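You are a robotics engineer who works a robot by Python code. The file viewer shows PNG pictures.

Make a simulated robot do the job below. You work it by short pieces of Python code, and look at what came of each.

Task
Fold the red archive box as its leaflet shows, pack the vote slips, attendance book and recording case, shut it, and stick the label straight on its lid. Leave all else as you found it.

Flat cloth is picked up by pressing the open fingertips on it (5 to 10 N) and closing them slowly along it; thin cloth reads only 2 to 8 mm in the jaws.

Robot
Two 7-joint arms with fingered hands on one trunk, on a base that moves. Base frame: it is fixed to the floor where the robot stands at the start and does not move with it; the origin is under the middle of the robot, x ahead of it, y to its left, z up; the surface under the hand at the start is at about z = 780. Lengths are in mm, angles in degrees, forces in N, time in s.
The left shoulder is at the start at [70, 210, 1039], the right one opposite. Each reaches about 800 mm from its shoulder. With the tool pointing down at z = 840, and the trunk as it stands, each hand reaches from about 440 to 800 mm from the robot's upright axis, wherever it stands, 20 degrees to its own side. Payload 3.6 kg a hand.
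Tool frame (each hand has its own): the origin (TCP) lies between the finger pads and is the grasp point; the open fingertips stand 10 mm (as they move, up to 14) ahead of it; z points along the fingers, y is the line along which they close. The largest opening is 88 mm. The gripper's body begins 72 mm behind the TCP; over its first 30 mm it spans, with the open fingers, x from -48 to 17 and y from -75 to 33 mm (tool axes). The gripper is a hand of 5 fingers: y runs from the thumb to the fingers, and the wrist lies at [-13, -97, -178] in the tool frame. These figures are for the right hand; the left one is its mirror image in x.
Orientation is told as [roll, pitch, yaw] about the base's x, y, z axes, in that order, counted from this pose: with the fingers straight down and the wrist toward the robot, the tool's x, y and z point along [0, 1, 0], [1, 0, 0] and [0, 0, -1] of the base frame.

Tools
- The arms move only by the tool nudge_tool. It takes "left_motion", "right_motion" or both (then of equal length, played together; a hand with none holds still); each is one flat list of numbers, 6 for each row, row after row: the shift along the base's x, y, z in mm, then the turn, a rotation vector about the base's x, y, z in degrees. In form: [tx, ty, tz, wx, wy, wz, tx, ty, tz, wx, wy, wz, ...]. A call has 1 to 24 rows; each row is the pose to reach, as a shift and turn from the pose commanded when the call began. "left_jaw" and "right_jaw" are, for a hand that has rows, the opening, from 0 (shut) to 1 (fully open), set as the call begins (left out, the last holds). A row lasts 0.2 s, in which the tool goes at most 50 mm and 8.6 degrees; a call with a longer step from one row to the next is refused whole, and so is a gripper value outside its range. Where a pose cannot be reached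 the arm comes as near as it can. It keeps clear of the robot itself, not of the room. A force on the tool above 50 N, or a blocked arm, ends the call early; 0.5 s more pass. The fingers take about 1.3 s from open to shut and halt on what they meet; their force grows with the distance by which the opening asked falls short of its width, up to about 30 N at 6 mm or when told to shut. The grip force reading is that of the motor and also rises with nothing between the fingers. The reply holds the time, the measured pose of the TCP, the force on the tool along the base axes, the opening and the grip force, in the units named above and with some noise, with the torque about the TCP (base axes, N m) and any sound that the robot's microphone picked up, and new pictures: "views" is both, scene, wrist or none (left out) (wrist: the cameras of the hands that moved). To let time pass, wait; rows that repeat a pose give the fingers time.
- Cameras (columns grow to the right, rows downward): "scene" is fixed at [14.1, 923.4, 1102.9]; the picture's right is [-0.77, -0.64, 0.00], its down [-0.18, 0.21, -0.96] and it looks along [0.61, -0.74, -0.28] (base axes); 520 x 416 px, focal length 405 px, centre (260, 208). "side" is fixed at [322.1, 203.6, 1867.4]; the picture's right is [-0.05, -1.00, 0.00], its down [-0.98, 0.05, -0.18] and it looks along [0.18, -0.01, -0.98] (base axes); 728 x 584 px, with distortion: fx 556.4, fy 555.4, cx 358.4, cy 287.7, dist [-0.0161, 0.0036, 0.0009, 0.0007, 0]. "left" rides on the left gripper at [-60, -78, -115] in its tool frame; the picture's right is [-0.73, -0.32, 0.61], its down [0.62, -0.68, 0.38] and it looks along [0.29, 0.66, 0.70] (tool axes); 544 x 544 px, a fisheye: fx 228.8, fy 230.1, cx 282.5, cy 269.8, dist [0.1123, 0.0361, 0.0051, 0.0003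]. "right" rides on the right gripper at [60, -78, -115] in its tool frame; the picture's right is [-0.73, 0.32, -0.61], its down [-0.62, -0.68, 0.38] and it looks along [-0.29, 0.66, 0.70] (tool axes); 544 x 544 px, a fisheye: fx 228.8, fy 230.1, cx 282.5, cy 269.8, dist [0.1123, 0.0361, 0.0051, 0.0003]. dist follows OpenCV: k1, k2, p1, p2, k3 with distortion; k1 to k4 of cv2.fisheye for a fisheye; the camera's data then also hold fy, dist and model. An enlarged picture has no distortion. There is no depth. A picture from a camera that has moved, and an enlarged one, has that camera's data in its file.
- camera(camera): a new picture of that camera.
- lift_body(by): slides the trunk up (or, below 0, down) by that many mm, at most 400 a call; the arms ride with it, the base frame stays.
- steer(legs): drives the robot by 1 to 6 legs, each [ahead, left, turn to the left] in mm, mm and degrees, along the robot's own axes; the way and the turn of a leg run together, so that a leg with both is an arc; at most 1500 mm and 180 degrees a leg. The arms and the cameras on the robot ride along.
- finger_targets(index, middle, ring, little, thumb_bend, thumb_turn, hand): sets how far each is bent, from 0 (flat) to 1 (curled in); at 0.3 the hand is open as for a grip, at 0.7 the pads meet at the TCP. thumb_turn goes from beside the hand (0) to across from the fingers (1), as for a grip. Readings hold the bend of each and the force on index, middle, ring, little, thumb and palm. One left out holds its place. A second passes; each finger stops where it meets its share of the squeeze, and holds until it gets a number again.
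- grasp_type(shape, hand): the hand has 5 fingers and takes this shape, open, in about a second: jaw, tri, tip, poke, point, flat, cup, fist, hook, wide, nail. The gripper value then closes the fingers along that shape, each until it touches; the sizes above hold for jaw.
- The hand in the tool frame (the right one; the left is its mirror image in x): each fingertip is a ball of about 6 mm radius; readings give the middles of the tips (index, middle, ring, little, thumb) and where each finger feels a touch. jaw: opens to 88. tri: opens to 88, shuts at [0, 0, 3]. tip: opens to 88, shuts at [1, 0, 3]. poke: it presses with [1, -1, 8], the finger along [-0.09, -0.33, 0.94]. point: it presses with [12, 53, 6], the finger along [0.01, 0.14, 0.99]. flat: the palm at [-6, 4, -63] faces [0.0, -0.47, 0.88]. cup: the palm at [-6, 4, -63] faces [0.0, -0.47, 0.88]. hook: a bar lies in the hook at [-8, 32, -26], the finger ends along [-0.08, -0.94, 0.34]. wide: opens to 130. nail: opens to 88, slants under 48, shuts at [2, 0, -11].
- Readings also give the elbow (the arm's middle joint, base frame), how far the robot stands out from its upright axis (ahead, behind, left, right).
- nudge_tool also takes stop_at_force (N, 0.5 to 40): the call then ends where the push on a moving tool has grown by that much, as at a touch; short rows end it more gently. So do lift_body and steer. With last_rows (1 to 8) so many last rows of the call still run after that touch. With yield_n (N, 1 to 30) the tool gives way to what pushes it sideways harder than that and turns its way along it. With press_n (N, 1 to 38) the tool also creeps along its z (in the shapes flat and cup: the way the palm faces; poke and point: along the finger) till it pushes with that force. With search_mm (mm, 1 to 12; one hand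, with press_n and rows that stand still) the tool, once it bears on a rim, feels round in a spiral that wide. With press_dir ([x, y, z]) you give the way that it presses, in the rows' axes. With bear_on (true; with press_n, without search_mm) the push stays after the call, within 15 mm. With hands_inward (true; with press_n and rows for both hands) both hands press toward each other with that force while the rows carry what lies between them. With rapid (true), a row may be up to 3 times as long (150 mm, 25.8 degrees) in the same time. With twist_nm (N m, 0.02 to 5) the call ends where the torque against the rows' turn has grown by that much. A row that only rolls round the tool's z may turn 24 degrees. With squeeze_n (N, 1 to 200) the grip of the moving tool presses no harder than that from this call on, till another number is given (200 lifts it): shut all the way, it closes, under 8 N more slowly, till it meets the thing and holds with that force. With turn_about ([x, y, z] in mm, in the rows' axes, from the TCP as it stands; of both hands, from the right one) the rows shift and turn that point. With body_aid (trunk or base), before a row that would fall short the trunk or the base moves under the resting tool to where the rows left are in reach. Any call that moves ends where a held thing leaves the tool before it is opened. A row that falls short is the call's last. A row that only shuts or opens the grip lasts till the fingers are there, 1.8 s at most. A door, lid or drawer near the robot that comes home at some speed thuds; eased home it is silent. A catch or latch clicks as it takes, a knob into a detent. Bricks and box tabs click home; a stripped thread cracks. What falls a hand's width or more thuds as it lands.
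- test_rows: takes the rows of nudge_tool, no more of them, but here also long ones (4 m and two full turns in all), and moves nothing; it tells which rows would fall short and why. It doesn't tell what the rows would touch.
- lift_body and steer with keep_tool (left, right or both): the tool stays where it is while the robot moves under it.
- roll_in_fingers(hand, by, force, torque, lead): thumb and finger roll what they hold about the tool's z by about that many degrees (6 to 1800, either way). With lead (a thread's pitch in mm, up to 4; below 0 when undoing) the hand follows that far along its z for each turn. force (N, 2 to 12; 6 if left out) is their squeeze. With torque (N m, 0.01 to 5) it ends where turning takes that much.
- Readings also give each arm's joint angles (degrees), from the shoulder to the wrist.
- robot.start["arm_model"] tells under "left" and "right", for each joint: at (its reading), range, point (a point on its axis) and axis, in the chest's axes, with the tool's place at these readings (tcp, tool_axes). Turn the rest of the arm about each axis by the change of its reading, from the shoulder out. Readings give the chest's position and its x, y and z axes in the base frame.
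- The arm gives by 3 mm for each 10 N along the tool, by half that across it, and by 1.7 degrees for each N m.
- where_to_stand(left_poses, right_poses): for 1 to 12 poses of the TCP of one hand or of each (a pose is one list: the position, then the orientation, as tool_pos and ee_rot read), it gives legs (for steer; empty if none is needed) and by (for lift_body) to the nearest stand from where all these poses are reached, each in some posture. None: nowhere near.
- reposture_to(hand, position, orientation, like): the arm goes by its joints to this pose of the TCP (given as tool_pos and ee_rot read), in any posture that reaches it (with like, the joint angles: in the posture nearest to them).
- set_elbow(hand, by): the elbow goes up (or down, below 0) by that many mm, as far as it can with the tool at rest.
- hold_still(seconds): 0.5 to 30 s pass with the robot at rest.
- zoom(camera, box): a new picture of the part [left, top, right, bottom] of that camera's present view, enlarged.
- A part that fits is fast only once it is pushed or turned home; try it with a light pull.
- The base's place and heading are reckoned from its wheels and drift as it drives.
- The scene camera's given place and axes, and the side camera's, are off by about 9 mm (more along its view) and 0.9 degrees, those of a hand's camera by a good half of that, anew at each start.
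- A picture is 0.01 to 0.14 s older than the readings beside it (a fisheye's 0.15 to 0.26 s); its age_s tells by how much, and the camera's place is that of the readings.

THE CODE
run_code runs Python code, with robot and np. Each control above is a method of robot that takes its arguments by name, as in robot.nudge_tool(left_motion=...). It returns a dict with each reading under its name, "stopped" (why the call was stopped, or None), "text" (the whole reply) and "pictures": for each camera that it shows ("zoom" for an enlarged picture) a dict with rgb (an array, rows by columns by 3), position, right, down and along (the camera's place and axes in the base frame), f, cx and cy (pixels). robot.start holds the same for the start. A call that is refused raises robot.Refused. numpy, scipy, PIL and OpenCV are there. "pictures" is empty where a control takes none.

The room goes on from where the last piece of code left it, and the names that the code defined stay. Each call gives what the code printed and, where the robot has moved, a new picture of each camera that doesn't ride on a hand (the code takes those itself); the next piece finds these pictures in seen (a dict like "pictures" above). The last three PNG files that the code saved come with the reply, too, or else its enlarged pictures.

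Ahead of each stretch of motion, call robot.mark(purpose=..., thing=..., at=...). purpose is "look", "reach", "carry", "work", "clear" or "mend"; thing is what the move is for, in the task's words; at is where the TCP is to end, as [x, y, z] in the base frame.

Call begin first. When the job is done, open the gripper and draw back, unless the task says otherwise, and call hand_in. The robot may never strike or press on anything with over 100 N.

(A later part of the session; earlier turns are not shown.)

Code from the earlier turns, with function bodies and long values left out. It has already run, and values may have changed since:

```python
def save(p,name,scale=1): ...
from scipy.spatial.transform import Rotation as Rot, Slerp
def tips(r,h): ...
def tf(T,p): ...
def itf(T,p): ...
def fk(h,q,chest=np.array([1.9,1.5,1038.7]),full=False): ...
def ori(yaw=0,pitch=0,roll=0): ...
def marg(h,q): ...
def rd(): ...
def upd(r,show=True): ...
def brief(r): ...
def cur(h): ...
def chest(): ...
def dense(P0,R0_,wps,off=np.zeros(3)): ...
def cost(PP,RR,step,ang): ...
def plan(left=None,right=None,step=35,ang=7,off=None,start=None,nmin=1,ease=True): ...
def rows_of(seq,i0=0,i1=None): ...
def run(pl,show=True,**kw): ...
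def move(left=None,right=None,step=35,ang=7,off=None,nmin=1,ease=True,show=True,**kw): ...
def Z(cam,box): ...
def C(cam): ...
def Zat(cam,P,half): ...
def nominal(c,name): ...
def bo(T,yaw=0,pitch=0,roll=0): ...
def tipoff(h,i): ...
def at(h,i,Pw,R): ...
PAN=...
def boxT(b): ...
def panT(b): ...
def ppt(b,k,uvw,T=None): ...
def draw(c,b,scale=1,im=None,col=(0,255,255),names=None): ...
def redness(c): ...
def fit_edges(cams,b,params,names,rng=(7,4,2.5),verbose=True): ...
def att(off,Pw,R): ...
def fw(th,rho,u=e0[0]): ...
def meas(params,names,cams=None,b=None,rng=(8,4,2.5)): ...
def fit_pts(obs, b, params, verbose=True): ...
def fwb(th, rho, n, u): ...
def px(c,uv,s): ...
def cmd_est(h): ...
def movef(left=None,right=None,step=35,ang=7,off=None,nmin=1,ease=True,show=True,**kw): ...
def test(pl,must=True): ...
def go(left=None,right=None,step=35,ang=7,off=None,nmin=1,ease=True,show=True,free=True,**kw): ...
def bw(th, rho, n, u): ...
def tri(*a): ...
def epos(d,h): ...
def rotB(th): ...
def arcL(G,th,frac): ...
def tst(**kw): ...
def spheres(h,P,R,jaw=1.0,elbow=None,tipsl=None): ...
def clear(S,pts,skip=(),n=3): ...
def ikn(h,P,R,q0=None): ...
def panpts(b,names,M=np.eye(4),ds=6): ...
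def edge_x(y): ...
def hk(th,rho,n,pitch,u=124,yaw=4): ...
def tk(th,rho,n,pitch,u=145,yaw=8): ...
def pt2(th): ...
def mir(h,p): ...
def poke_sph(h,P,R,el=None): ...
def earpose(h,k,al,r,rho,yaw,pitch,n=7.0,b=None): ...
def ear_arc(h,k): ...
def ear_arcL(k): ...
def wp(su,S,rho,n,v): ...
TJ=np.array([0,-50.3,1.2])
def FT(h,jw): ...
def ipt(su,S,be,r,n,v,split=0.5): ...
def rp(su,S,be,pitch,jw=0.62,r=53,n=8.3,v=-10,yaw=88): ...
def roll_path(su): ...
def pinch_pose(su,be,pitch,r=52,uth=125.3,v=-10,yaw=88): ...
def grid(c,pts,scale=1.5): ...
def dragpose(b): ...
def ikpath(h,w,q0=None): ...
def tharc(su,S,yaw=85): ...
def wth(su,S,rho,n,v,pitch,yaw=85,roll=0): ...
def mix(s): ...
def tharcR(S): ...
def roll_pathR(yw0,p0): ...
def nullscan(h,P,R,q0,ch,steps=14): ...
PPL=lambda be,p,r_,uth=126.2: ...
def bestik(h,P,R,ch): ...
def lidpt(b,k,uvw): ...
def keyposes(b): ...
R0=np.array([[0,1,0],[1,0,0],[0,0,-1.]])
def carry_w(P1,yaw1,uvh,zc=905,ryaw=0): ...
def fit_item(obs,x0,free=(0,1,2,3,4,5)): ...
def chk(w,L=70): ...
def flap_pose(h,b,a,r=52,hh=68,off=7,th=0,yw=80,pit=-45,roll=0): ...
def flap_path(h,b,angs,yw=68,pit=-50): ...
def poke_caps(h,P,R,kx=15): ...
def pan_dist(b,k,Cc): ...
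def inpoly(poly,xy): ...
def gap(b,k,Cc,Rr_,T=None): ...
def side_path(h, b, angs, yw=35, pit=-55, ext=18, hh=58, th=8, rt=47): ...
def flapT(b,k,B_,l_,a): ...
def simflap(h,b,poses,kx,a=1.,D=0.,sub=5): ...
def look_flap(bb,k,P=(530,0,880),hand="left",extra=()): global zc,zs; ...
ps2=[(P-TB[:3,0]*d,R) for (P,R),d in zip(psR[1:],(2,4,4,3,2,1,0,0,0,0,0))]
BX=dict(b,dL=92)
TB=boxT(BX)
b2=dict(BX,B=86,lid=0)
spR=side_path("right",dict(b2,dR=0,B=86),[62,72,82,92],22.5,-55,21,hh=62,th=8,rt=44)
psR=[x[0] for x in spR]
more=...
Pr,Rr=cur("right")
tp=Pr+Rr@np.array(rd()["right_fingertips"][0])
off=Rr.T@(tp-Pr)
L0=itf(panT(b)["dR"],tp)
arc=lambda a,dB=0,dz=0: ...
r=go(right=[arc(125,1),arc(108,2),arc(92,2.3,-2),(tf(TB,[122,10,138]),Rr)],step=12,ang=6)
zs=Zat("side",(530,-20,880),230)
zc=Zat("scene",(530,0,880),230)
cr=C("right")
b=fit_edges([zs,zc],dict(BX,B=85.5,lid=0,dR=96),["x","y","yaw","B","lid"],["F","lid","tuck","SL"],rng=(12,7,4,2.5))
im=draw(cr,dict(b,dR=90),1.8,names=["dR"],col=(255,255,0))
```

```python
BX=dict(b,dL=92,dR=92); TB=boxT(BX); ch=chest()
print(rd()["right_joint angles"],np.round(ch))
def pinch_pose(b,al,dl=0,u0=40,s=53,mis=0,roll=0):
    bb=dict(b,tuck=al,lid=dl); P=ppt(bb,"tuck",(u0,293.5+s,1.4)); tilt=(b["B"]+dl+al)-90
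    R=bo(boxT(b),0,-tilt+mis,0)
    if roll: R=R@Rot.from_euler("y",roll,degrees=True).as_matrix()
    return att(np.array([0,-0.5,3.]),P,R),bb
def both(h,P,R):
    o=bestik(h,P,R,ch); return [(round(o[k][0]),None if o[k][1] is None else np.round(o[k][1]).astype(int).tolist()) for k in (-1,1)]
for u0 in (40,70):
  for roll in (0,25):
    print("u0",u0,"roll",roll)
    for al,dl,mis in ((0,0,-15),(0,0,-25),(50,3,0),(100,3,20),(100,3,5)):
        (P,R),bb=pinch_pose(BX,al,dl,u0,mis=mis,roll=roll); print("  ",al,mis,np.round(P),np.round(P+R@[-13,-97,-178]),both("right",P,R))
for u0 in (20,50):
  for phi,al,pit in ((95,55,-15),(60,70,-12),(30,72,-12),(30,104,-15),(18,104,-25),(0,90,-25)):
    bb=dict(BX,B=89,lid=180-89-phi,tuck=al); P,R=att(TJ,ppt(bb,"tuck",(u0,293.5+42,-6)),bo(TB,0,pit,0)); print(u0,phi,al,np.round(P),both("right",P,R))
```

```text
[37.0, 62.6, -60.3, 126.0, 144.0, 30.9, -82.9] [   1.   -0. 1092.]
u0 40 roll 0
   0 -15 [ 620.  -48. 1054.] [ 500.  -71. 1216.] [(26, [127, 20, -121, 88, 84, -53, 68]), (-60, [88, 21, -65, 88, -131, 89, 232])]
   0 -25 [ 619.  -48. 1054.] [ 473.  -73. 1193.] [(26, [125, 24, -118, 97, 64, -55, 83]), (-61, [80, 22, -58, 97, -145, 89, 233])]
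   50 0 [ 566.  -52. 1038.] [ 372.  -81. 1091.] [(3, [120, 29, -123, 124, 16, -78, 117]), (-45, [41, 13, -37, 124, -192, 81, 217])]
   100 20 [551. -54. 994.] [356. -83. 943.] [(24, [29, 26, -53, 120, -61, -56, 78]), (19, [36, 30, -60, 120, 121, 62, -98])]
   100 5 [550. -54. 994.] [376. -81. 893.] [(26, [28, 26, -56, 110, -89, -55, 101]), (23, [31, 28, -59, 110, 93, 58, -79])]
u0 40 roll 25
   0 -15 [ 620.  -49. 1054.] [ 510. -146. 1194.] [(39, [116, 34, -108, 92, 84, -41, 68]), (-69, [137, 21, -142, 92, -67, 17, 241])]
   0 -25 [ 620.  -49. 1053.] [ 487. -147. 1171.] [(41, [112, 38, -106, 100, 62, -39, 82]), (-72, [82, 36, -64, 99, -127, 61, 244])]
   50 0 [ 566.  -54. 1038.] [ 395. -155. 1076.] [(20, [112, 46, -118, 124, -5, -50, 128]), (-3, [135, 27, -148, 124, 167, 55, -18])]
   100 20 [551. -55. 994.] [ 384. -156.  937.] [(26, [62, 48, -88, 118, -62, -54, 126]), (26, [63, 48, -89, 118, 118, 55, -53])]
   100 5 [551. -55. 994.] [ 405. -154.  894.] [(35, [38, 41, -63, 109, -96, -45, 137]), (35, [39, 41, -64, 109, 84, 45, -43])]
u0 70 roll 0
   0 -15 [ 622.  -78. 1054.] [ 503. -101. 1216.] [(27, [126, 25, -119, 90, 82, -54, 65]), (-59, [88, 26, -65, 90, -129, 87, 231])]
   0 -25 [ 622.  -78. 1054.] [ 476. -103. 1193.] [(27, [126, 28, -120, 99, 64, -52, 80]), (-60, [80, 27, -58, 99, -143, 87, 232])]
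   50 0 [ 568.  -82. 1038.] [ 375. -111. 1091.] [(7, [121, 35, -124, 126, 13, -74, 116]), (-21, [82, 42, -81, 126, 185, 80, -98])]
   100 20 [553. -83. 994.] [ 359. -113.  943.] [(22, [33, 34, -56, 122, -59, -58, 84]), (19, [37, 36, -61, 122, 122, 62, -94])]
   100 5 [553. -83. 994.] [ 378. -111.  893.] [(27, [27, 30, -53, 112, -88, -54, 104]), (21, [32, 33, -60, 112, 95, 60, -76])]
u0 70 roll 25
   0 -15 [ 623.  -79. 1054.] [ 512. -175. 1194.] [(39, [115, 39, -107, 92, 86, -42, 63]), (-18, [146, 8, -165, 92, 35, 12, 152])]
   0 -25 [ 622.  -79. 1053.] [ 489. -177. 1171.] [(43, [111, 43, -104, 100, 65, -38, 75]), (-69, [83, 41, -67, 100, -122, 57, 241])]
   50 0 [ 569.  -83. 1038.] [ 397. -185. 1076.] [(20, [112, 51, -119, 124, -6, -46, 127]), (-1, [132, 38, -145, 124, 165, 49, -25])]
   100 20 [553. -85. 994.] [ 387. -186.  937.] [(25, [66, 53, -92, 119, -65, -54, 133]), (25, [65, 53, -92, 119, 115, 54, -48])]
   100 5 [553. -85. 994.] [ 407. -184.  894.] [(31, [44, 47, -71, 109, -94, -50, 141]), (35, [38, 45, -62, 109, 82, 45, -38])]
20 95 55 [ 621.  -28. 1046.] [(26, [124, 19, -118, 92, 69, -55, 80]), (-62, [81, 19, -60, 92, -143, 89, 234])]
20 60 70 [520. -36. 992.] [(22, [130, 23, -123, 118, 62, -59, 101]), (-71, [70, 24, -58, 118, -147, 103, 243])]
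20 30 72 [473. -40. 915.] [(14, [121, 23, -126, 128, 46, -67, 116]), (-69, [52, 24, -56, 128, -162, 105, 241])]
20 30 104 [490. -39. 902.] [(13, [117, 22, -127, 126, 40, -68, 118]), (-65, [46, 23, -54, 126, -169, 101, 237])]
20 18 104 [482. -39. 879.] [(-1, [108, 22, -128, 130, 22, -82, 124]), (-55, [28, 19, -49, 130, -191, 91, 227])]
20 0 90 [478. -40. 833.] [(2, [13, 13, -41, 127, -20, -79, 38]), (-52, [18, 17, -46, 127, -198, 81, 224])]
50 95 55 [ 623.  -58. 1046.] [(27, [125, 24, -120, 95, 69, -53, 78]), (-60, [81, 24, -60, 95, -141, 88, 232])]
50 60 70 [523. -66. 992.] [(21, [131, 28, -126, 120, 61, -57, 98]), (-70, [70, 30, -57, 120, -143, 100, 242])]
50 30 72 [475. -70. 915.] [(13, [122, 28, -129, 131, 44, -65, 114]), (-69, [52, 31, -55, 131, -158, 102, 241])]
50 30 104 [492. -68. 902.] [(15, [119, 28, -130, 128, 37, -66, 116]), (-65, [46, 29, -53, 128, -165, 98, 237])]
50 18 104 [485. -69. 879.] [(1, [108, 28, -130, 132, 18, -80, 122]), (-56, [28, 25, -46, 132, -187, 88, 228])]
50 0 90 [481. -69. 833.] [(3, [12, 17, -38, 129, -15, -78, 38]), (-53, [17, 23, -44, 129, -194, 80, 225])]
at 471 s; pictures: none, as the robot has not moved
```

```python
def bor(T,yaw,pit,roll): return bo(T,yaw,pit,0)@Rot.from_euler("y",roll,degrees=True).as_matrix()
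for yaw,roll in ((0,15),(10,12),(12,20),(20,15),(20,25)):
    out=[]
    for phi,al,pit in ((95,55,-10),(60,70,-5),(30,72,0),(30,104,-7),(18,104,-19),(0,90,-15)):
        bb=dict(BX,B=89,lid=180-89-phi,tuck=al); P,R=att(TJ,ppt(bb,"tuck",(40,293.5+42,-6)),bor(TB,yaw,pit,roll)); out.append(both("right",P,R)[0][0])
    tp=np.array([[5,49,2],[-9,50,3],[-23,50,0],[-36,48,-16],[0,-50,1.]])@(TB[:3,:3].T@bor(TB,yaw,-7,roll)).T
    nl=np.array([0,np.sin(np.radians(30)),np.cos(np.radians(30))])
    print(yaw,roll,out,"du",np.round(tp[:4,0]-tp[4,0]),"height over lid",np.round((tp[:4]-tp[4])@nl))
(Pp,Rp),_=pinch_pose(BX,0,0,40,mis=-15,roll=25)
W1=[(tf(TB,[150,-15,185]),bo(TB,42,-38,0)),(tf(TB,[135,0,255]),bor(TB,38,-22,8))]
W2=[(tf(TB,[85,55,310]),bor(TB,15,-12,20)),(Pp-Rp[:,2]*38,Rp),(Pp,Rp)]
Pr,Rr=cur("right"); PP,RR=dense(Pr,Rr,W1+W2,np.zeros(3)); q=None; pts=panpts(BX,list(PAN))
for i in np.linspace(0,len(PP)-1,16).astype(int):
    R=RR[i].as_matrix() if hasattr(RR[i],"as_matrix") else RR[i]
    q,e,el=ikn("right",PP[i],R,q); print(np.round(itf(TB,PP[i])),np.round(q).astype(int),clear(poke_sph("right",PP[i],R,el),pts,n=1),clear(spheres("right",PP[i],R,0.6,el),pts,n=1))
print(tst(right=W1+W2))
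```

```text
0 15 [34, 27, 19, 19, 13, 18] du [-5.  8. 22. 39.] height over lid [60. 57. 56. 65.]
10 12 [36, 30, 21, 21, 15, 19] du [-22.  -9.   5.  21.] height over lid [58. 57. 58. 69.]
12 20 [41, 30, 22, 22, 17, 21] du [-25. -13.   1.  19.] height over lid [59. 56. 56. 65.]
20 15 [40, 32, 24, 24, 18, 22] du [-38. -26. -13.   4.] height over lid [56. 55. 57. 68.]
20 25 [44, 34, 26, 26, 21, 26] du [-38. -27. -14.   4.] height over lid [57. 54. 54. 63.]
[119.  11. 139.] [ 37  62 -61 126 144  31 -83] [('idx', 23)] [('tip0', -2)]
[133.  -1. 149.] [ 44  69 -63 127 155  22 -87] [('idx', 41)] [('tip0', 14)]
[144. -10. 163.] [ 58  74 -74 126 173  13 -97] [('idx', 54)] [('tip0', 27)]
[149. -14. 178.] [  92   76 -105  124  200    5 -116] [('idx', 61)] [('tip0', 34)]
[149. -14. 196.] [ 128   69 -140  122  217    0 -122] [('idx', 62)] [('tip1', 35)]
[145. -11. 219.] [ 144   58 -155  120  223   -5 -115] [('idx', 65)] [('tip1', 41)]
[140.  -5. 241.] [ 152   45 -163  117  227  -12 -106] [('idx', 73)] [('tip1', 53)]
[133.   2. 260.] [ 155   34 -168  113  229  -19  -97] [('idx', 83)] [('tip1', 65)]
[123.  12. 278.] [ 157   28 -169  111  233  -19  -89] [('mid', 85)] [('tip2', 57)]
[110.  26. 295.] [ 158   20 -170  108  235  -21  -80] [('ring', 78)] [('tip2', 46)]
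[ 95.  42. 306.] [ 158   12 -172  103  238  -24  -70] [('idx', 67)] [('tip2', 35)]
[ 83.  58. 310.] [ 156    6 -173  100  239  -25  -61] [('idx', 55)] [('tip2', 24)]
[ 72.  81. 309.] [ 154    1 -175   95  241  -25  -54] [('idx', 40)] [('tip2', 17)]
[ 61. 100. 308.] [ 152   -4 -177   91  243  -25  -45] [('idx', 33)] [('tip2', 24)]
[ 50. 106. 300.] [ 150   -6 -176   91  244  -23  -43] [('idx', 24)] [('tip2', 24)]
[ 41. 108. 274.] [ 147   -4 -172   92  247  -18  -48] [('ring', 0)] [('f0', 20)]
every row is in reach
at 471 s; pictures: scene, side
```

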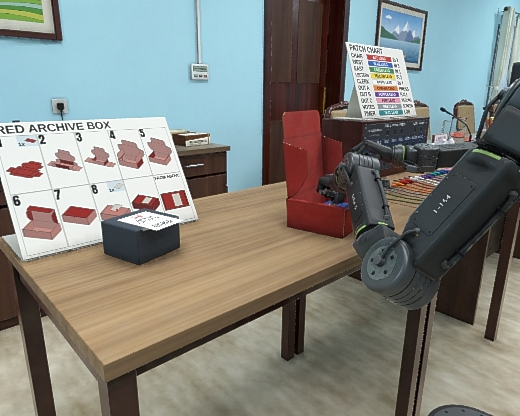

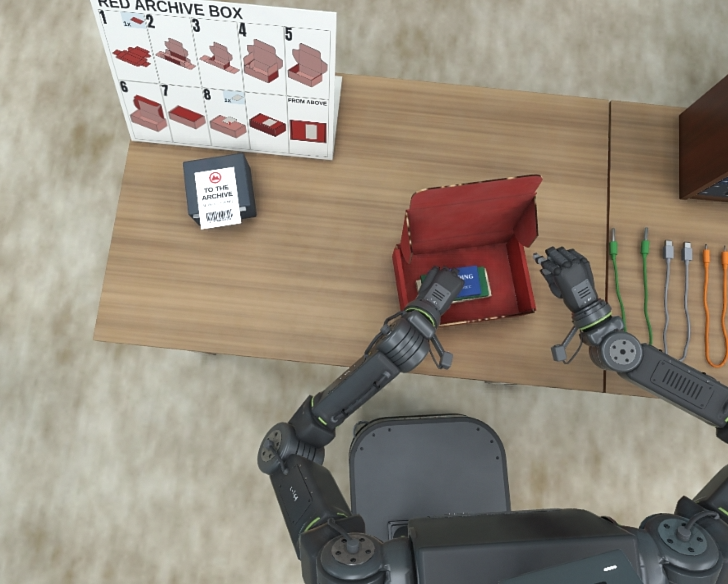

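```python
qa=np.array(rd()["right_joint angles"]); Pl,Rl=cur("left"); SL2=poke_sph("left",Pl,Rl,rd()["left_elbow"])
for Pst,Rst in ((tf(TB,[60,60,325]),Rp),(Pp-Rp[:,2]*48,Rp)):
    m,qb=bestik("right",Pst,Rst,chest())[-1]; print(np.round(Pst),m,np.round(qb))
    for s in np.linspace(0,1,11):
        q=qa+(qb-qa)*s; p_,r_,jp,_=fk("right",q,chest(),True)
        S=poke_sph("right",p_,r_,jp[3])+[("tip",p_,7)]
        print("  ",round(s,1),np.round(itf(TB,p_)),np.round(r_[:,2],2),clear(S,pts,n=2),round(min(np.linalg.norm(a[1]-c[1])-a[2]-c[2] for a in S for c in SL2)))
    print("  jaw open:",clear(spheres("right",Pst,Rst,1.0),pts,n=2))
```

```text
[ 574.  -72. 1105.] 35.72107328976043 [ 126.   41. -110.  101.   90.  -45.   68.]
   0.0 [122.   9. 141.] [ 0.7  0.4 -0.6] [('tip', 19), ('idx', 26)] 132
   0.1 [ 83.  14. 174.] [ 0.7  0.6 -0.5] [('ring', 21), ('tip', 23)] 112
   0.2 [ 48.  12. 201.] [ 0.5  0.7 -0.5] [('lit', 21), ('ring', 31)] 104
   0.3 [ 19.   6. 221.] [ 0.4  0.8 -0.5] [('lit', 48), ('ring', 61)] 102
   0.4 [ -2.  -0. 234.] [ 0.2  0.8 -0.6] [('palm', 68), ('lit', 69)] 96
   0.5 [-14.  -4. 243.] [ 0.1  0.8 -0.6] [('lit', 70), ('ring', 77)] 95
   0.6 [-17.  -2. 249.] [-0.   0.7 -0.7] [('lit', 65), ('ring', 71)] 100
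   0.7 [-11.   7. 257.] [-0.1  0.6 -0.8] [('lit', 57), ('ring', 62)] 112
   0.8 [  4.  21. 270.] [-0.1  0.6 -0.8] [('lit', 48), ('ring', 50)] 134
   0.9 [ 28.  40. 292.] [-0.   0.5 -0.9] [('ring', 47), ('lit', 47)] 170
   1.0 [ 60.  60. 325.] [ 0.1  0.4 -0.9] [('tip', 57), ('idx', 64)] 220
  jaw open: [('tip2', 31), ('tip1', 35)]
[ 616.  -70. 1097.] 37.022323444191606 [ 121.   36. -109.   90.   93.  -44.   61.]
   0.0 [122.   9. 141.] [ 0.7  0.4 -0.6] [('tip', 19), ('idx', 26)] 132
   0.1 [ 86.  18. 167.] [ 0.7  0.6 -0.5] [('tip', 17), ('mid', 18)] 112
   0.2 [ 54.  22. 189.] [ 0.5  0.7 -0.5] [('lit', 7), ('ring', 17)] 103
   0.3 [ 27.  23. 206.] [ 0.4  0.8 -0.5] [('lit', 31), ('ring', 43)] 97
   0.4 [  6.  23. 218.] [ 0.2  0.8 -0.6] [('palm', 44), ('lit', 48)] 98
   0.5 [ -7.  25. 226.] [ 0.1  0.8 -0.6] [('lit', 42), ('ring', 48)] 98
   0.6 [-11.  32. 234.] [ 0.   0.7 -0.7] [('lit', 33), ('ring', 38)] 104
   0.7 [ -7.  44. 243.] [-0.   0.7 -0.8] [('lit', 21), ('ring', 25)] 119
   0.8 [  7.  60. 258.] [-0.   0.6 -0.8] [('lit', 9), ('ring', 11)] 145
   0.9 [ 30.  81. 281.] [ 0.   0.5 -0.9] [('lit', 14), ('ring', 16)] 182
   1.0 [ 62. 102. 317.] [ 0.1  0.4 -0.9] [('tip', 26), ('idx', 41)] 232
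  jaw open: [('tip2', 45), ('tip1', 47)]
at 471 s; pictures: none, as the robot has not moved
```

```python
Pst=tf(TB,[72,42,322]); Rst=Rp
m,qb=bestik("right",Pst,Rst,chest())[-1]
print(min(clear(poke_sph("right",*fk("right",qa+(qb-qa)*s,chest())[:2]),pts,n=1)[0][1] for s in np.linspace(0.03,1,30)))
def R2rpy(R): return [float(x) for x in Rot.from_matrix(R@R0.T).as_euler("xyz",degrees=True)]
robot.mark(purpose="reach",thing="tuck flap of the lid",at=list(np.round(Pp)))
r=upd(robot.reposture_to(hand="right",position=[float(x) for x in Pst],orientation=R2rpy(Rst),like=[float(x) for x in qb]))
r=upd(robot.grasp_type(shape="jaw",hand="right"),False); print(r["right_fingertips"])
zs=Zat("side",(560,-20,920),230); zc=Zat("scene",(560,0,920),230); cr=C("right")
b=fit_edges([zs,zc],BX,["x","y","yaw","B","lid"],["F","lid","tuck","SL"],rng=(7,4,2.5))
draw(cr,b,1.8,names=["B","lid","dR","dL","tuck"]).save("a.png")
```

```text
22
t 474.0 stopped: None
  L [502.9, 3.8, 833.8] [0.1, -24.8, -38.6] F [2.0, 0.5, 23.1] w 0.1 ff [23.1, 0.0, 0.1, 0.0, 0.0, 0.0] q [24, 24, -39, 119, 23, -58, 14]
  R [555.8, -85.6, 1102.0] [24.9, -8.4, 4.8] F [0.1, 1.3, 0.3] w 0.0 ff [0.0, 0.1, 0.0, 0.0, 0.0, 0.0] q [124, 46, -105, 106, 87, -49, 70]
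[[5.5, 46.5, 3.2], [-8.9, 43.0, 4.6], [-24.0, 43.8, 1.7], [-36.0, 39.0, -12.4], [0.2, -47.1, 2.6]]
fit n=272 med=0.42 {'x': 509.1, 'y': -16.8, 'yaw': 4.7, 'B': 83.2, 'lid': -0.1}
at 475 s; pictures: scene, side, a.png
```

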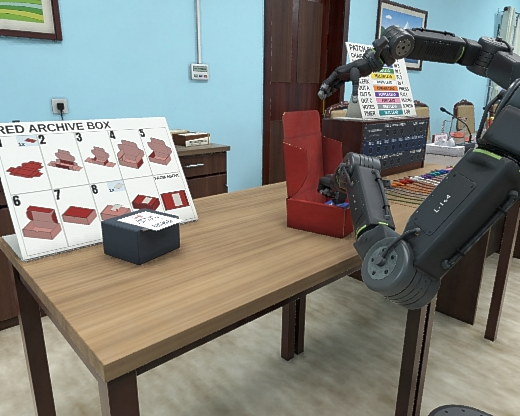

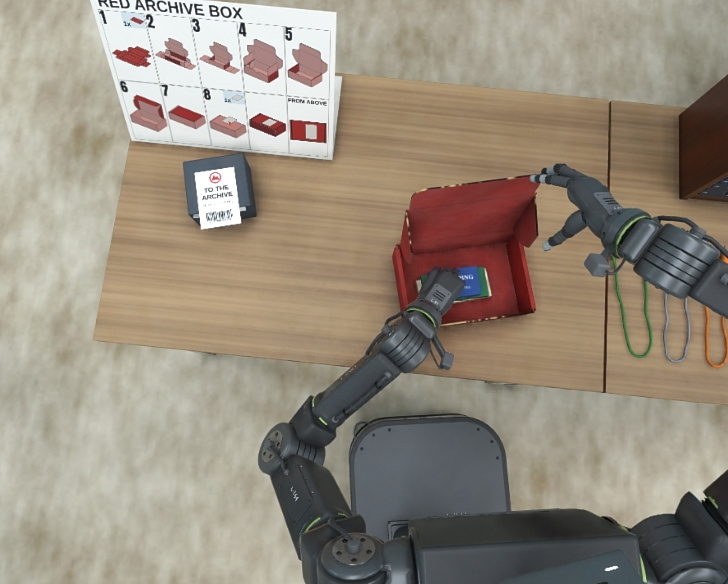

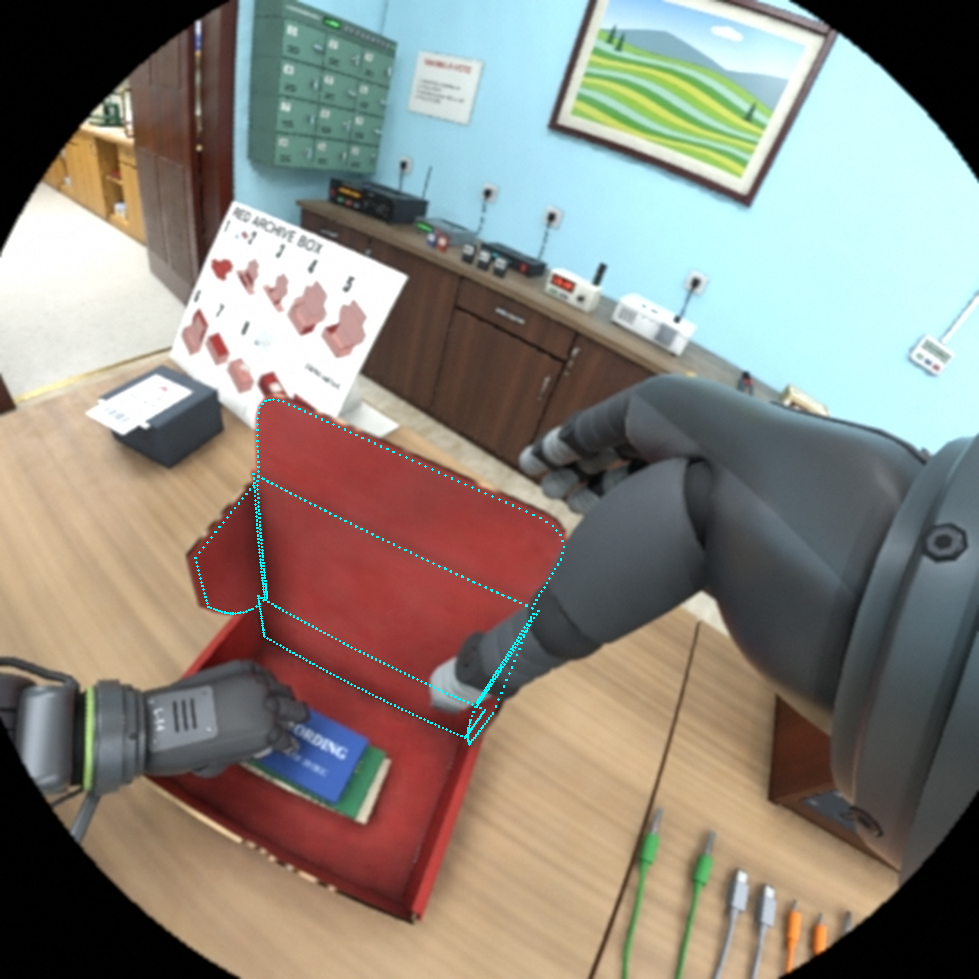

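```python
BX=dict(b,dL=92,dR=92); TB=boxT(BX)
(Pp,Rp),_=pinch_pose(BX,0,0,40,s=52,mis=-14,roll=25)
w=[(tf(TB,[58,88,318]),Rp),(Pp-Rp[:,2]*24,Rp),(Pp,Rp)]
pts=panpts(BX,list(PAN)); Pr,Rr=cur("right"); PP,RR=dense(Pr,Rr,w,np.zeros(3))
print([clear(spheres("right",PP[i],Rp,0.55),pts,n=1)[0][1] for i in np.linspace(0,len(PP)-1,10).astype(int)])
fold=[pinch_pose(BX,al,dl,40,s=52,mis=mis,roll=25) for al,dl,mis in ((12,0,-12),(25,1,-9),(40,2,-6),(55,3,-3),(70,4,0),(85,4,3),(100,4,6))]
q=None
for (P,R),bb in [((Pp,Rp),BX)]+fold:
    q,e,el=ikn("right",P,R,q); S=spheres("right",P,R,0.05,el)
    print(np.round(itf(TB,P)),np.round(q).astype(int),clear(S,panpts(bb,["lid","dR","dL","SR","F"]),n=2),round(min(np.linalg.norm(a[1]-c[1])-a[2]-c[2] for a in S for c in SL2)))
print(tst(right=w+[f[0] for f in fold]))
r=go(right=w,step=18,ang=6,right_jaw=0.5)
r=upd(robot.nudge_tool(right_motion=[0]*6,right_jaw=0.0,squeeze_n=20)); print(r["right_fingertips"],r["right_touch"])
save(Zat("scene",Pp,110),"a.png",1.8); save(C("right"),"b.png",1.5)
```

```text
[42, 33, 26, 23, 22, 22, 20, 20, 20, 19]
[ 41. 108. 273.] [ 115   35 -107   91   85  -43   67] [('tip2', 42), ('thtip', 44)] 184
[ 41.  96. 273.] [ 117   39 -110  102   64  -38   84] [('tip2', 42), ('thtip', 44)] 178
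[ 41.  81. 270.] [ 112   44 -108  112   37  -40  101] [('tip2', 41), ('tip1', 44)] 168
[ 41.  65. 264.] [ 103   48 -104  121   10  -47  111] [('tip2', 40), ('tip1', 44)] 156
[ 41.  51. 254.] [  92   50 -102  125  -16  -53  118] [('tip2', 40), ('tip1', 43)] 130
[ 41.  41. 241.] [  82   50 -101  124  -41  -58  125] [('tip2', 39), ('tip1', 43)] 93
[ 41.  37. 227.] [  75   48 -102  119  -62  -63  131] [('tip2', 39), ('tip3', 40)] 72
[ 41.  37. 213.] [  70   44 -103  110  -80  -70  137] [('wrist', 7), ('cam', 32)] 73
every row is in reach
t 477.4 stopped: None
  L [501.4, 2.4, 833.6] [-0.1, -24.8, -38.7] F [-1.4, -4.4, 22.0] w 0.1 ff [21.8, 0.0, 0.1, 0.0, 0.1, 0.1] q [24, 24, -39, 119, 23, -58, 15]
  R [618.2, -50.4, 1051.9] [25.0, -7.0, 4.5] F [-0.1, -0.1, -0.1] w 44.3 ff [0.0, 0.0, 0.0, 0.1, 0.0, 0.0] q [116, 35, -107, 92, 84, -43, 68]
  > right joints allow a turn about the tool's z of: [80.0, -90.0]
t 481.0 stopped: None
  L [500.0, 4.0, 832.8] [0.0, -24.7, -38.8] F [-5.3, 0.8, 21.2] w 0.1 ff [21.0, 0.0, 0.1, 0.0, 0.1, 0.1] q [24, 24, -39, 119, 23, -58, 15]
  R [618.7, -49.9, 1051.7] [25.0, -7.0, 4.7] F [-0.5, -0.6, -0.8] w 0.2 ff [11.8, 2.2, 3.5, 1.8, 19.5, 0.0] q [115, 35, -107, 92, 85, -43, 68]
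  > right joints allow a turn about the tool's z of: [80.0, -90.0]
[[5.6, 0.7, 3.1], [-8.8, 2.6, 1.6], [-22.1, 0.0, 1.1], [-36.2, 1.1, -10.1], [0.7, -8.8, 1.9]] [[5.5, -2.1, 2.8], [-8.0, -2.5, 1.0], [-21.5, -3.9, 0.1], [-36.3, -3.6, -11.2], [-0.5, -4.8, 2.5]]
at 481 s; pictures: scene, side, a.png, b.png
```

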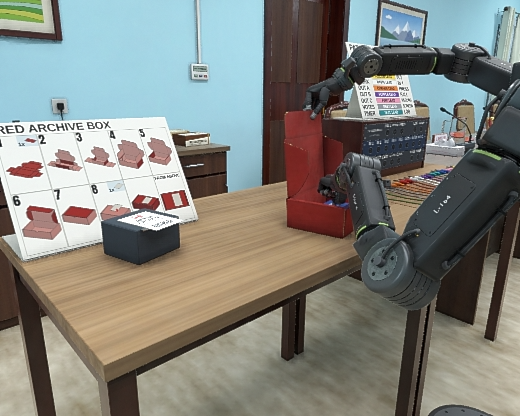

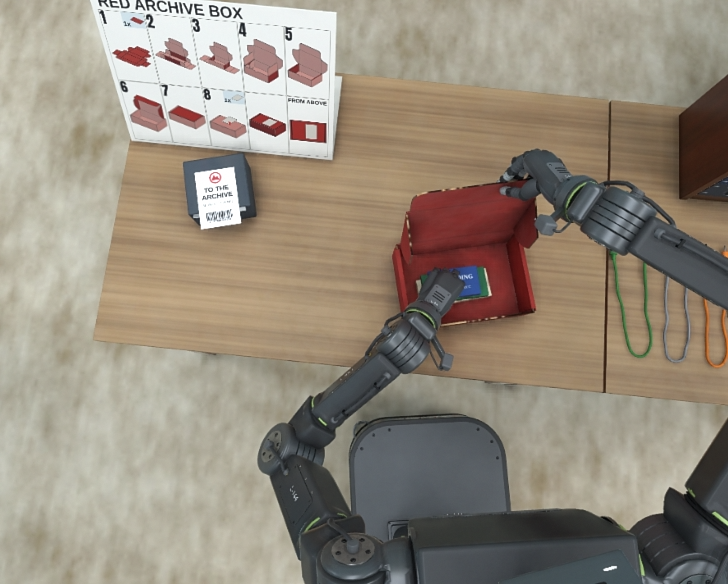

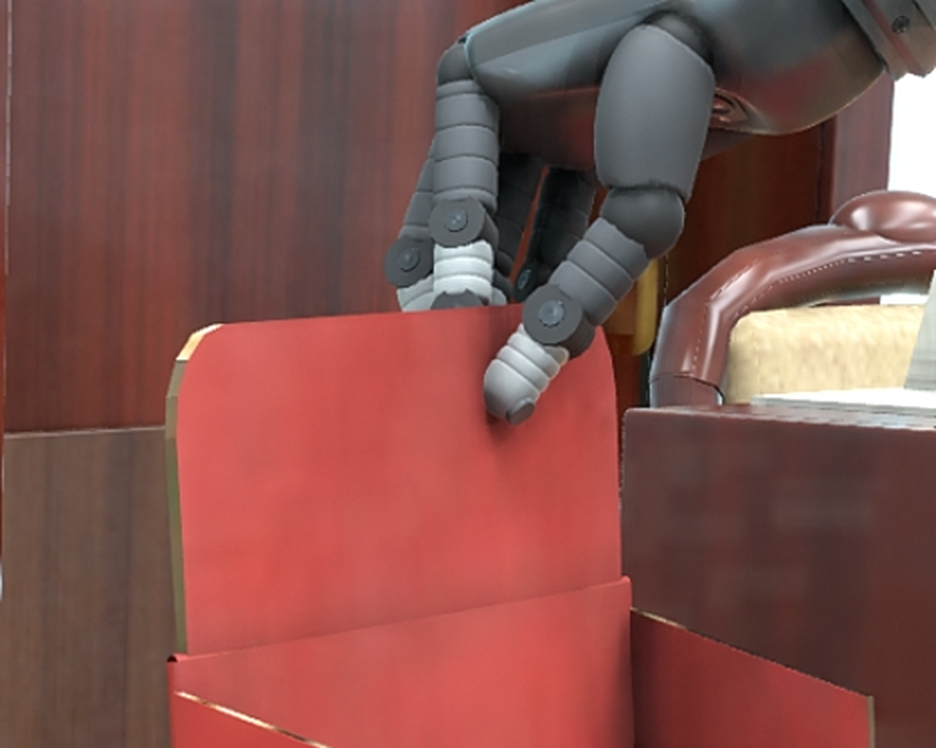

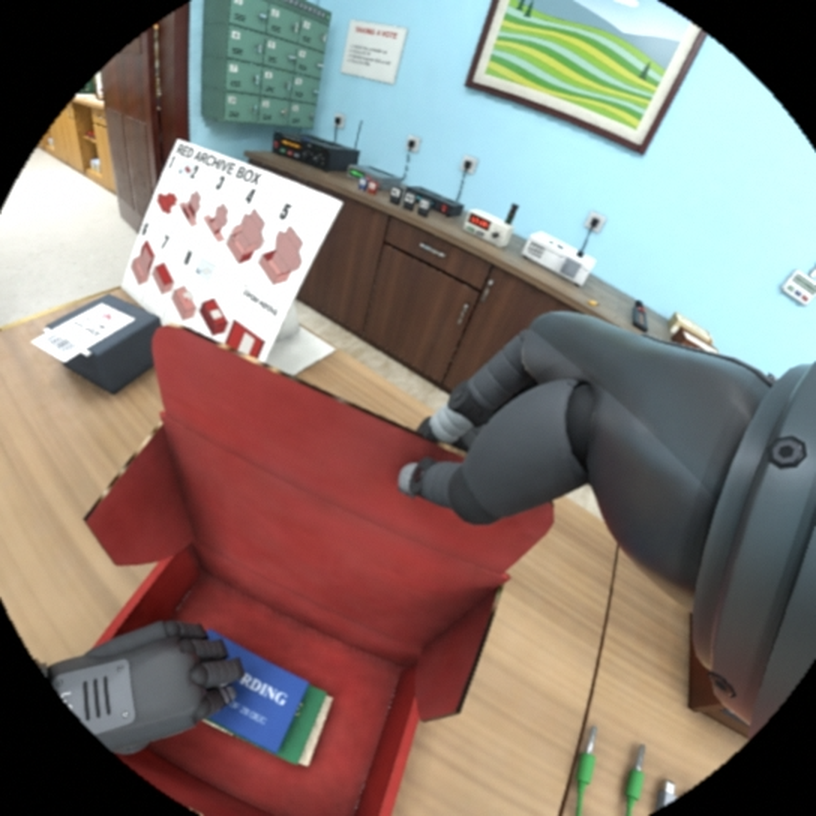

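```python
fold=[pinch_pose(BX,al,dl,40,s=52,mis=mis,roll=25) for al,dl,mis in ((12,0,-12),(25,0,-9),(40,1,-5),(55,1,-1),(70,1,3),(85,1,8),(99,1,13))]
(P,R),bb=fold[-1]; q,e,el=ikn("right",P,R,[75,48,-102,119,-62,-63,131]); print(np.round(q),clear(spheres("right",P,R,0.05,el),panpts(bb,["lid","dR","dL","SR","F"]),n=3))
robot.mark(purpose="work",thing="tuck flap of the lid",at=list(np.round(P)))
r=go(right=[f[0] for f in fold],step=10,ang=5.5); print(r["right_fingertips"],r["right_touch"],r["right_elbow"])
zs=Zat("side",(540,-20,900),230); zc=Zat("scene",(560,0,920),200); cl=C("left")
b=fit_edges([zs,zc],dict(BX,tuck=99),["B","lid","tuck"],["F","lid","tuck","dL"],rng=(12,7,4,2.5))
draw(zc,b,1.8,names=["B","lid","dL","tuck"]).save("a.png"); draw(zs,b,1.3,names=["B","lid","dL","dR","tuck","F"]).save("b.png")
```

```text
[  74.   46. -102.  115.  -65.  -63.  133.] [('tip3', 32), ('f3', 33), ('tip2', 37)]
t 484.5 stopped: None
  L [500.0, 4.3, 831.7] [0.1, -24.9, -38.8] F [-5.2, 1.4, 21.5] w 0.1 ff [22.0, 0.0, 0.1, 0.0, 0.0, 0.1] q [24, 24, -39, 119, 23, -58, 15]
  R [553.4, -54.7, 1003.2] [24.2, -80.9, 6.1] F [-1.0, -1.4, 7.9] w 0.2 ff [9.9, 3.2, 9.9, 3.7, 18.5, 0.0] q [74, 47, -101, 117, -66, -62, 133]
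  > right joints allow a turn about the tool's z of: [100.0, -140.0]
[[4.6, 0.8, 3.3], [-9.9, 3.3, 1.8], [-25.0, 2.5, -0.4], [-37.0, 2.1, -10.4], [-0.1, -9.0, 2.0]] [[5.3, -2.9, 3.0], [-9.6, -0.8, 3.3], [-26.0, -0.5, 2.5], [-37.1, -0.4, -8.9], [-1.3, -5.4, 1.6]] [291.2, -411.8, 1018.8]
fit n=352 med=0.73 {'B': 85.6, 'lid': -0.3, 'tuck': 96.5}
at 485 s; pictures: scene, side, a.png, b.png
```

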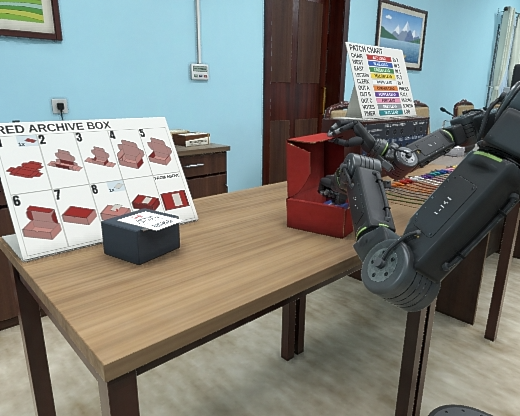

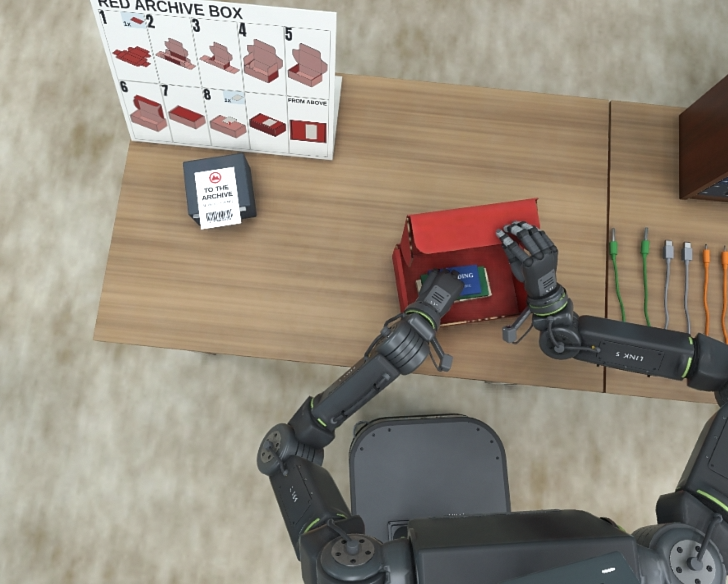

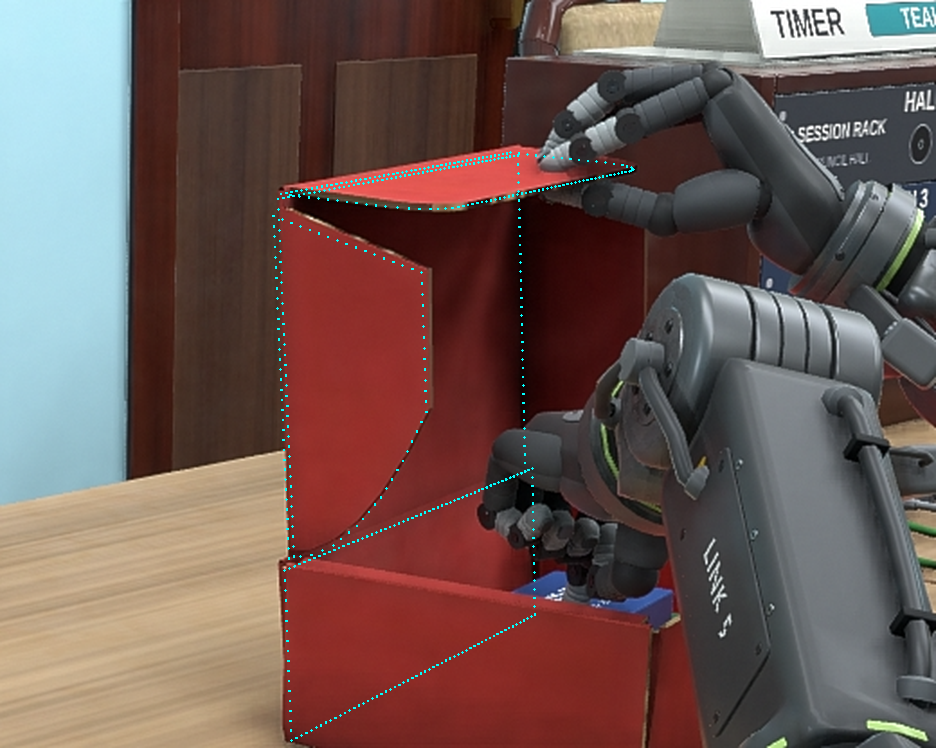

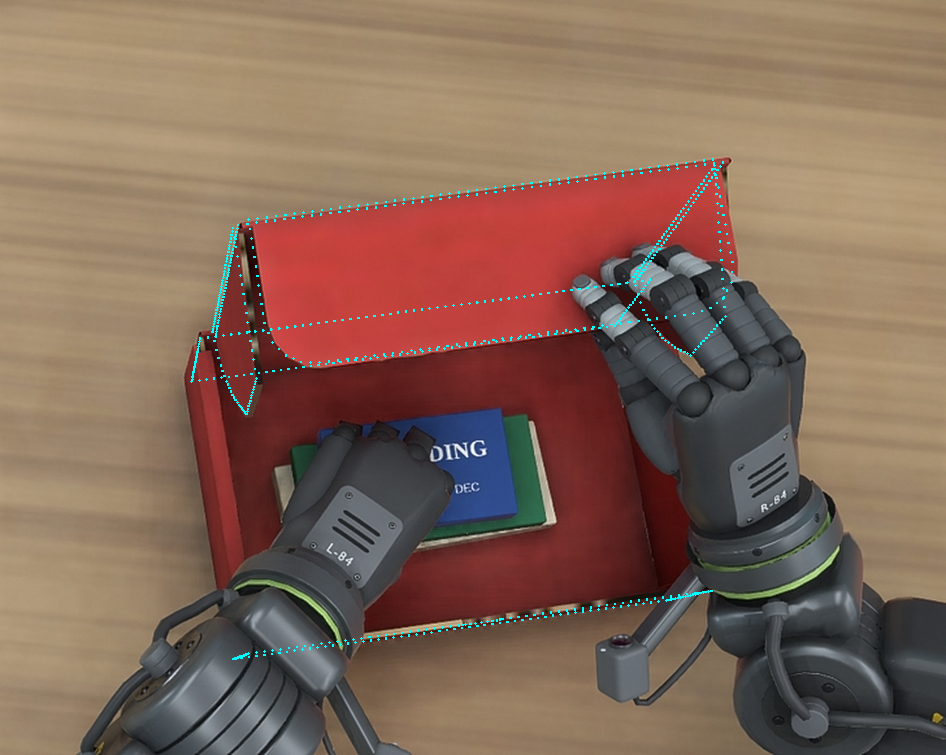

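```python
BX=dict(b,dL=92,dR=92); TB=boxT(BX)
def jtips(j):
    w_=88*j; k=np.clip((j-0.75)/0.25,0,1)
    return np.array([[5.4,w_/2+5.5,2.9],[-9.2,w_/2+6,3.3],[-23,w_/2+6.3,0.1],[-36,w_/2+4.5,-11-5*k],[0,-w_/2-6.4,3-1.8*k]])
def thumb_pose(b,phi,al,s,j,pit,B=None,u0=0,off=5.5,yaw=12,roll=20):
    B=b["B"] if B is None else B; bb=dict(b,B=B,lid=180-B-phi,tuck=al)
    return att(jtips(j)[4],ppt(bb,"tuck",(u0,293.5+s,-off)),bor(boxT(b),yaw,pit,roll)),bb
def fgap(bb,P,R,j): 
    L=itf(panT(bb)["lid"],P+jtips(j)[:4]@R.T); return -L[:,2]-6.3,293.5-L[:,1],L[:,0]
Pr,Rr=cur("right"); b52=dict(BX,tuck=52,B=85,lid=0)
cr_=itf(TB,ppt(b52,"lid",(0,293.5,1.4))); print("crease",np.round(cr_),"edge",np.round(itf(TB,ppt(b52,"tuck",(0,360.5,1.4)))),"thumb now",np.round(itf(TB,Pr+Rr@jtips(1)[4])))
th=lambda uvh,R: att(jtips(1)[4],tf(TB,uvh),R)
land=thumb_pose(b52,95,52,49,1,-8,off=11)[0]
wr=[(Pr+TB[:3,1]*-6+[0,0,12],bor(TB,0,-76,25)),th([34,12,205],bor(TB,3,-62,24)),th([22,8,248],bor(TB,6,-42,23)),th([10,22,284],bor(TB,9,-24,22)),th([3,50,286],bor(TB,11,-12,20)),land]
PP,RR=dense(Pr,Rr,wr,np.zeros(3)); q=None; pts=panpts(b52,list(PAN),ds=4)
for i in np.linspace(0,len(PP)-1,16).astype(int):
    R=RR[i].as_matrix() if hasattr(RR[i],"as_matrix") else RR[i]
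    q,e,el=ikn("right",PP[i],R,q); print(np.round(itf(TB,PP[i]+R@jtips(1)[4])),np.round(q).astype(int),clear(spheres("right",PP[i],R,1,el),pts,n=2))
Pl,Rl=cur("left")
wl=[(Pl+[0,0,30],Rl),(tf(TB,[-60,-35,112]),bo(TB,-38,-30,0)),(tf(TB,[-150,-55,122]),bo(TB,-25,-42,0)),(np.array([490,235,895.]),ori(-8,-50,0))]
print(tst(left=wl,right=wr)); print(ikpath("left",wl))
for P,R in wl: print(clear(poke_sph("left",P,R)+[("tip",P,7)],pts,n=2))
```

```text
crease [  0.  94. 219.] edge [ -0.  45. 265.] thumb now [ 41.  34. 173.]
[ 41.  34. 173.] [  74   47 -101  116  -65  -62  133] [('f2', -3), ('f1', -2)]
[ 41.  24. 187.] [  76   49 -100  121  -55  -60  128] [('f2', 9), ('f1', 10)]
[ 39.  19. 194.] [ 79  50 -99 124 -46 -57 125] [('f2', 14), ('f3', 15)]
[ 36.  14. 200.] [ 83  50 -99 126 -36 -54 122] [('f2', 18), ('f3', 19)]
[ 33.  10. 209.] [ 87  50 -99 127 -25 -52 118] [('f2', 24), ('f3', 25)]
[ 30.   8. 220.] [ 92  50 -99 127 -13 -50 115] [('f2', 33), ('f1', 33)]
[ 27.   8. 232.] [ 97  49 -99 126  -1 -48 111] [('f3', 42), ('f2', 42)]
[ 23.   8. 245.] [ 103   47 -101  123   11  -46  108] [('thtip', 35), ('th', 41)]
[ 20.   9. 256.] [ 108   45 -102  120   23  -43  104] [('thtip', 30), ('th', 38)]
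[ 16.  12. 269.] [ 114   43 -105  116   36  -40   98] [('thtip', 26), ('th', 37)]
[ 12.  18. 280.] [ 119   39 -108  111   50  -36   91] [('thtip', 25), ('th', 37)]
[  9.  25. 285.] [ 123   36 -112  105   65  -34   82] [('thtip', 22), ('th', 36)]
[  5.  38. 287.] [ 124   31 -114   97   81  -33   69] [('thtip', 16), ('th', 31)]
[  3.  50. 286.] [ 123   27 -114   89   94  -36   57] [('thtip', 15), ('th', 29)]
[  1.  60. 277.] [ 120   25 -113   84   98  -37   52] [('thtip', 12), ('th', 22)]
[  0.  67. 261.] [ 117   24 -112   81  100  -38   48] [('thtip', 6), ('th', 15)]
left hand would fall short: row 7, 8 (row 7: joint 4 at its end (1 is at the shoulder); short by 15.0 mm and 3.0 degrees; another posture of the arm reaches the last pose; with body_aid the robot looks for a place from which the rows are in reach)
[[28, 24, -38, 121, 26, -63, 16, np.float64(0.0)], [21, 29, -33, 134, 20, -65, 22, np.float64(0.0)], [-3, 37, -18, 145, 4, -50, 32, np.float64(0.0)], [-12, 37, -2, 135, -2, -33, 38, np.float64(0.0)]]
[('lit', 38), ('th', 38)]
[('lit', 38), ('thk', 45)]
[('tip', 49), ('thk', 54)]
[('thk', 125), ('cam', 129)]
at 485 s; pictures: scene, side
```

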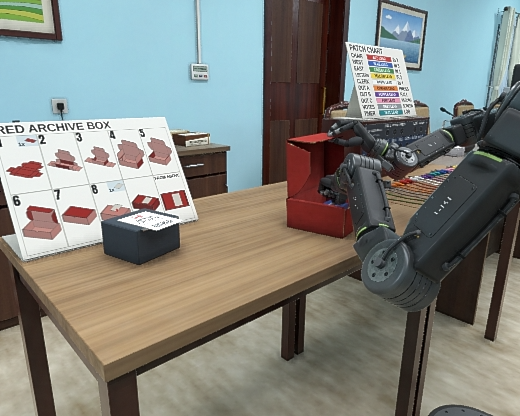

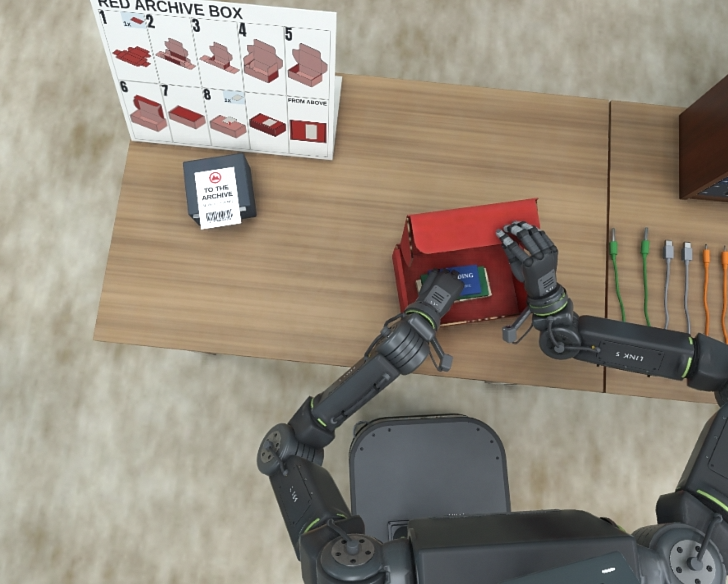

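```python
wl=[(Pl+[0,0,30],Rl),(tf(TB,[-60,-22,108]),bo(TB,-40,-28,0)),(tf(TB,[-150,-26,116]),bo(TB,-36,-36,0)),(np.array([505,240,895.]),ori(-18,-44,0))]
PP,RR=dense(Pl,Rl,wl,np.zeros(3))
print([clear(poke_sph("left",PP[i],RR[i].as_matrix() if hasattr(RR[i],"as_matrix") else RR[i])+[("tip",PP[i],7)],pts,n=1)[0] for i in np.linspace(0,len(PP)-1,12).astype(int)])
t=tst(left=wl,right=wr[:5]); print(t); assert t.startswith("every")
robot.mark(purpose="clear",thing="tuck flap of the lid",at=list(np.round(wr[0][0])))
r=upd(robot.nudge_tool(right_motion=[0,0,1.5,0,0,0, 0,0,3,0,0,0, 0,0,4,0,0,0, 0,0,5,0,0,0, 0,0,6,0,0,0],right_jaw=1.0),True)
robot.mark(purpose="reach",thing="lid (thumb on the tuck's outer face)",at=list(np.round(land[0])))
r=go(left=wl,right=wr[:5],step=24,ang=6)
zs=Zat("side",(540,-20,900),230); zc=Zat("scene",(560,0,920),200); cr=C("right")
b=fit_edges([zs,zc],b52,["x","y","yaw","B","lid","tuck"],["F","lid","tuck","SL"],rng=(12,7,4,2.5))
draw(zc,b,1.8,names=["B","lid","dL","tuck","F"]).save("a.png"); draw(cr,b,1.6,names=["B","lid","dL","dR","tuck","F"]).save("b.png")
```

```text
[('th', 21), ('th', 36), ('lit', 33), ('lit', 24), ('lit', 27), ('tip', 30), ('tip', 37), ('tip', 52), ('tip', 72), ('tip', 93), ('thk', 114), ('thk', 135)]
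every row is in reach
t 486.8 stopped: None
  L [499.7, 3.7, 832.9] [0.0, -24.9, -38.7] F [-4.8, 1.5, 23.5] w 0.1 ff [23.4, 0.0, 0.0, 0.0, 0.1, 0.0] q [24, 24, -39, 119, 23, -58, 15]
  R [556.4, -53.6, 1004.6] [26.8, -80.1, 3.2] F [0.2, 0.1, -0.1] w 80.6 ff [0.1, 0.1, 0.0, 0.1, 0.1, 0.1] q [74, 47, -101, 117, -64, -62, 133]
  > right joints allow a turn about the tool's z of: [100.0, -140.0]
t 491.3 stopped: None
  L [505.5, 240.2, 889.7] [0.0, -42.8, -17.9] F [-1.0, 0.1, -1.2] w 0.1 ff [0.0, 0.0, 0.0, 0.0, 0.0, 0.0] q [-8, 46, -1, 130, 26, -31, 22]
  R [605.7, -3.0, 1076.8] [19.7, -12.1, 15.9] F [-0.3, -0.2, 0.7] w 80.6 ff [0.0, 0.0, 0.0, 0.0, 0.0, 0.1] q [122, 29, -112, 92, 90, -37, 60]
  > left joints allow a turn about the tool's z of: [30.0, -70.0]
  > right joints allow a turn about the tool's z of: [90.0, -90.0]
fit n=346 med=0.39 {'x': 508.9, 'y': -16.8, 'yaw': 5.0, 'B': 84.3, 'lid': 0.9, 'tuck': 61.0}
at 492 s; pictures: scene, side, a.png, b.png
```

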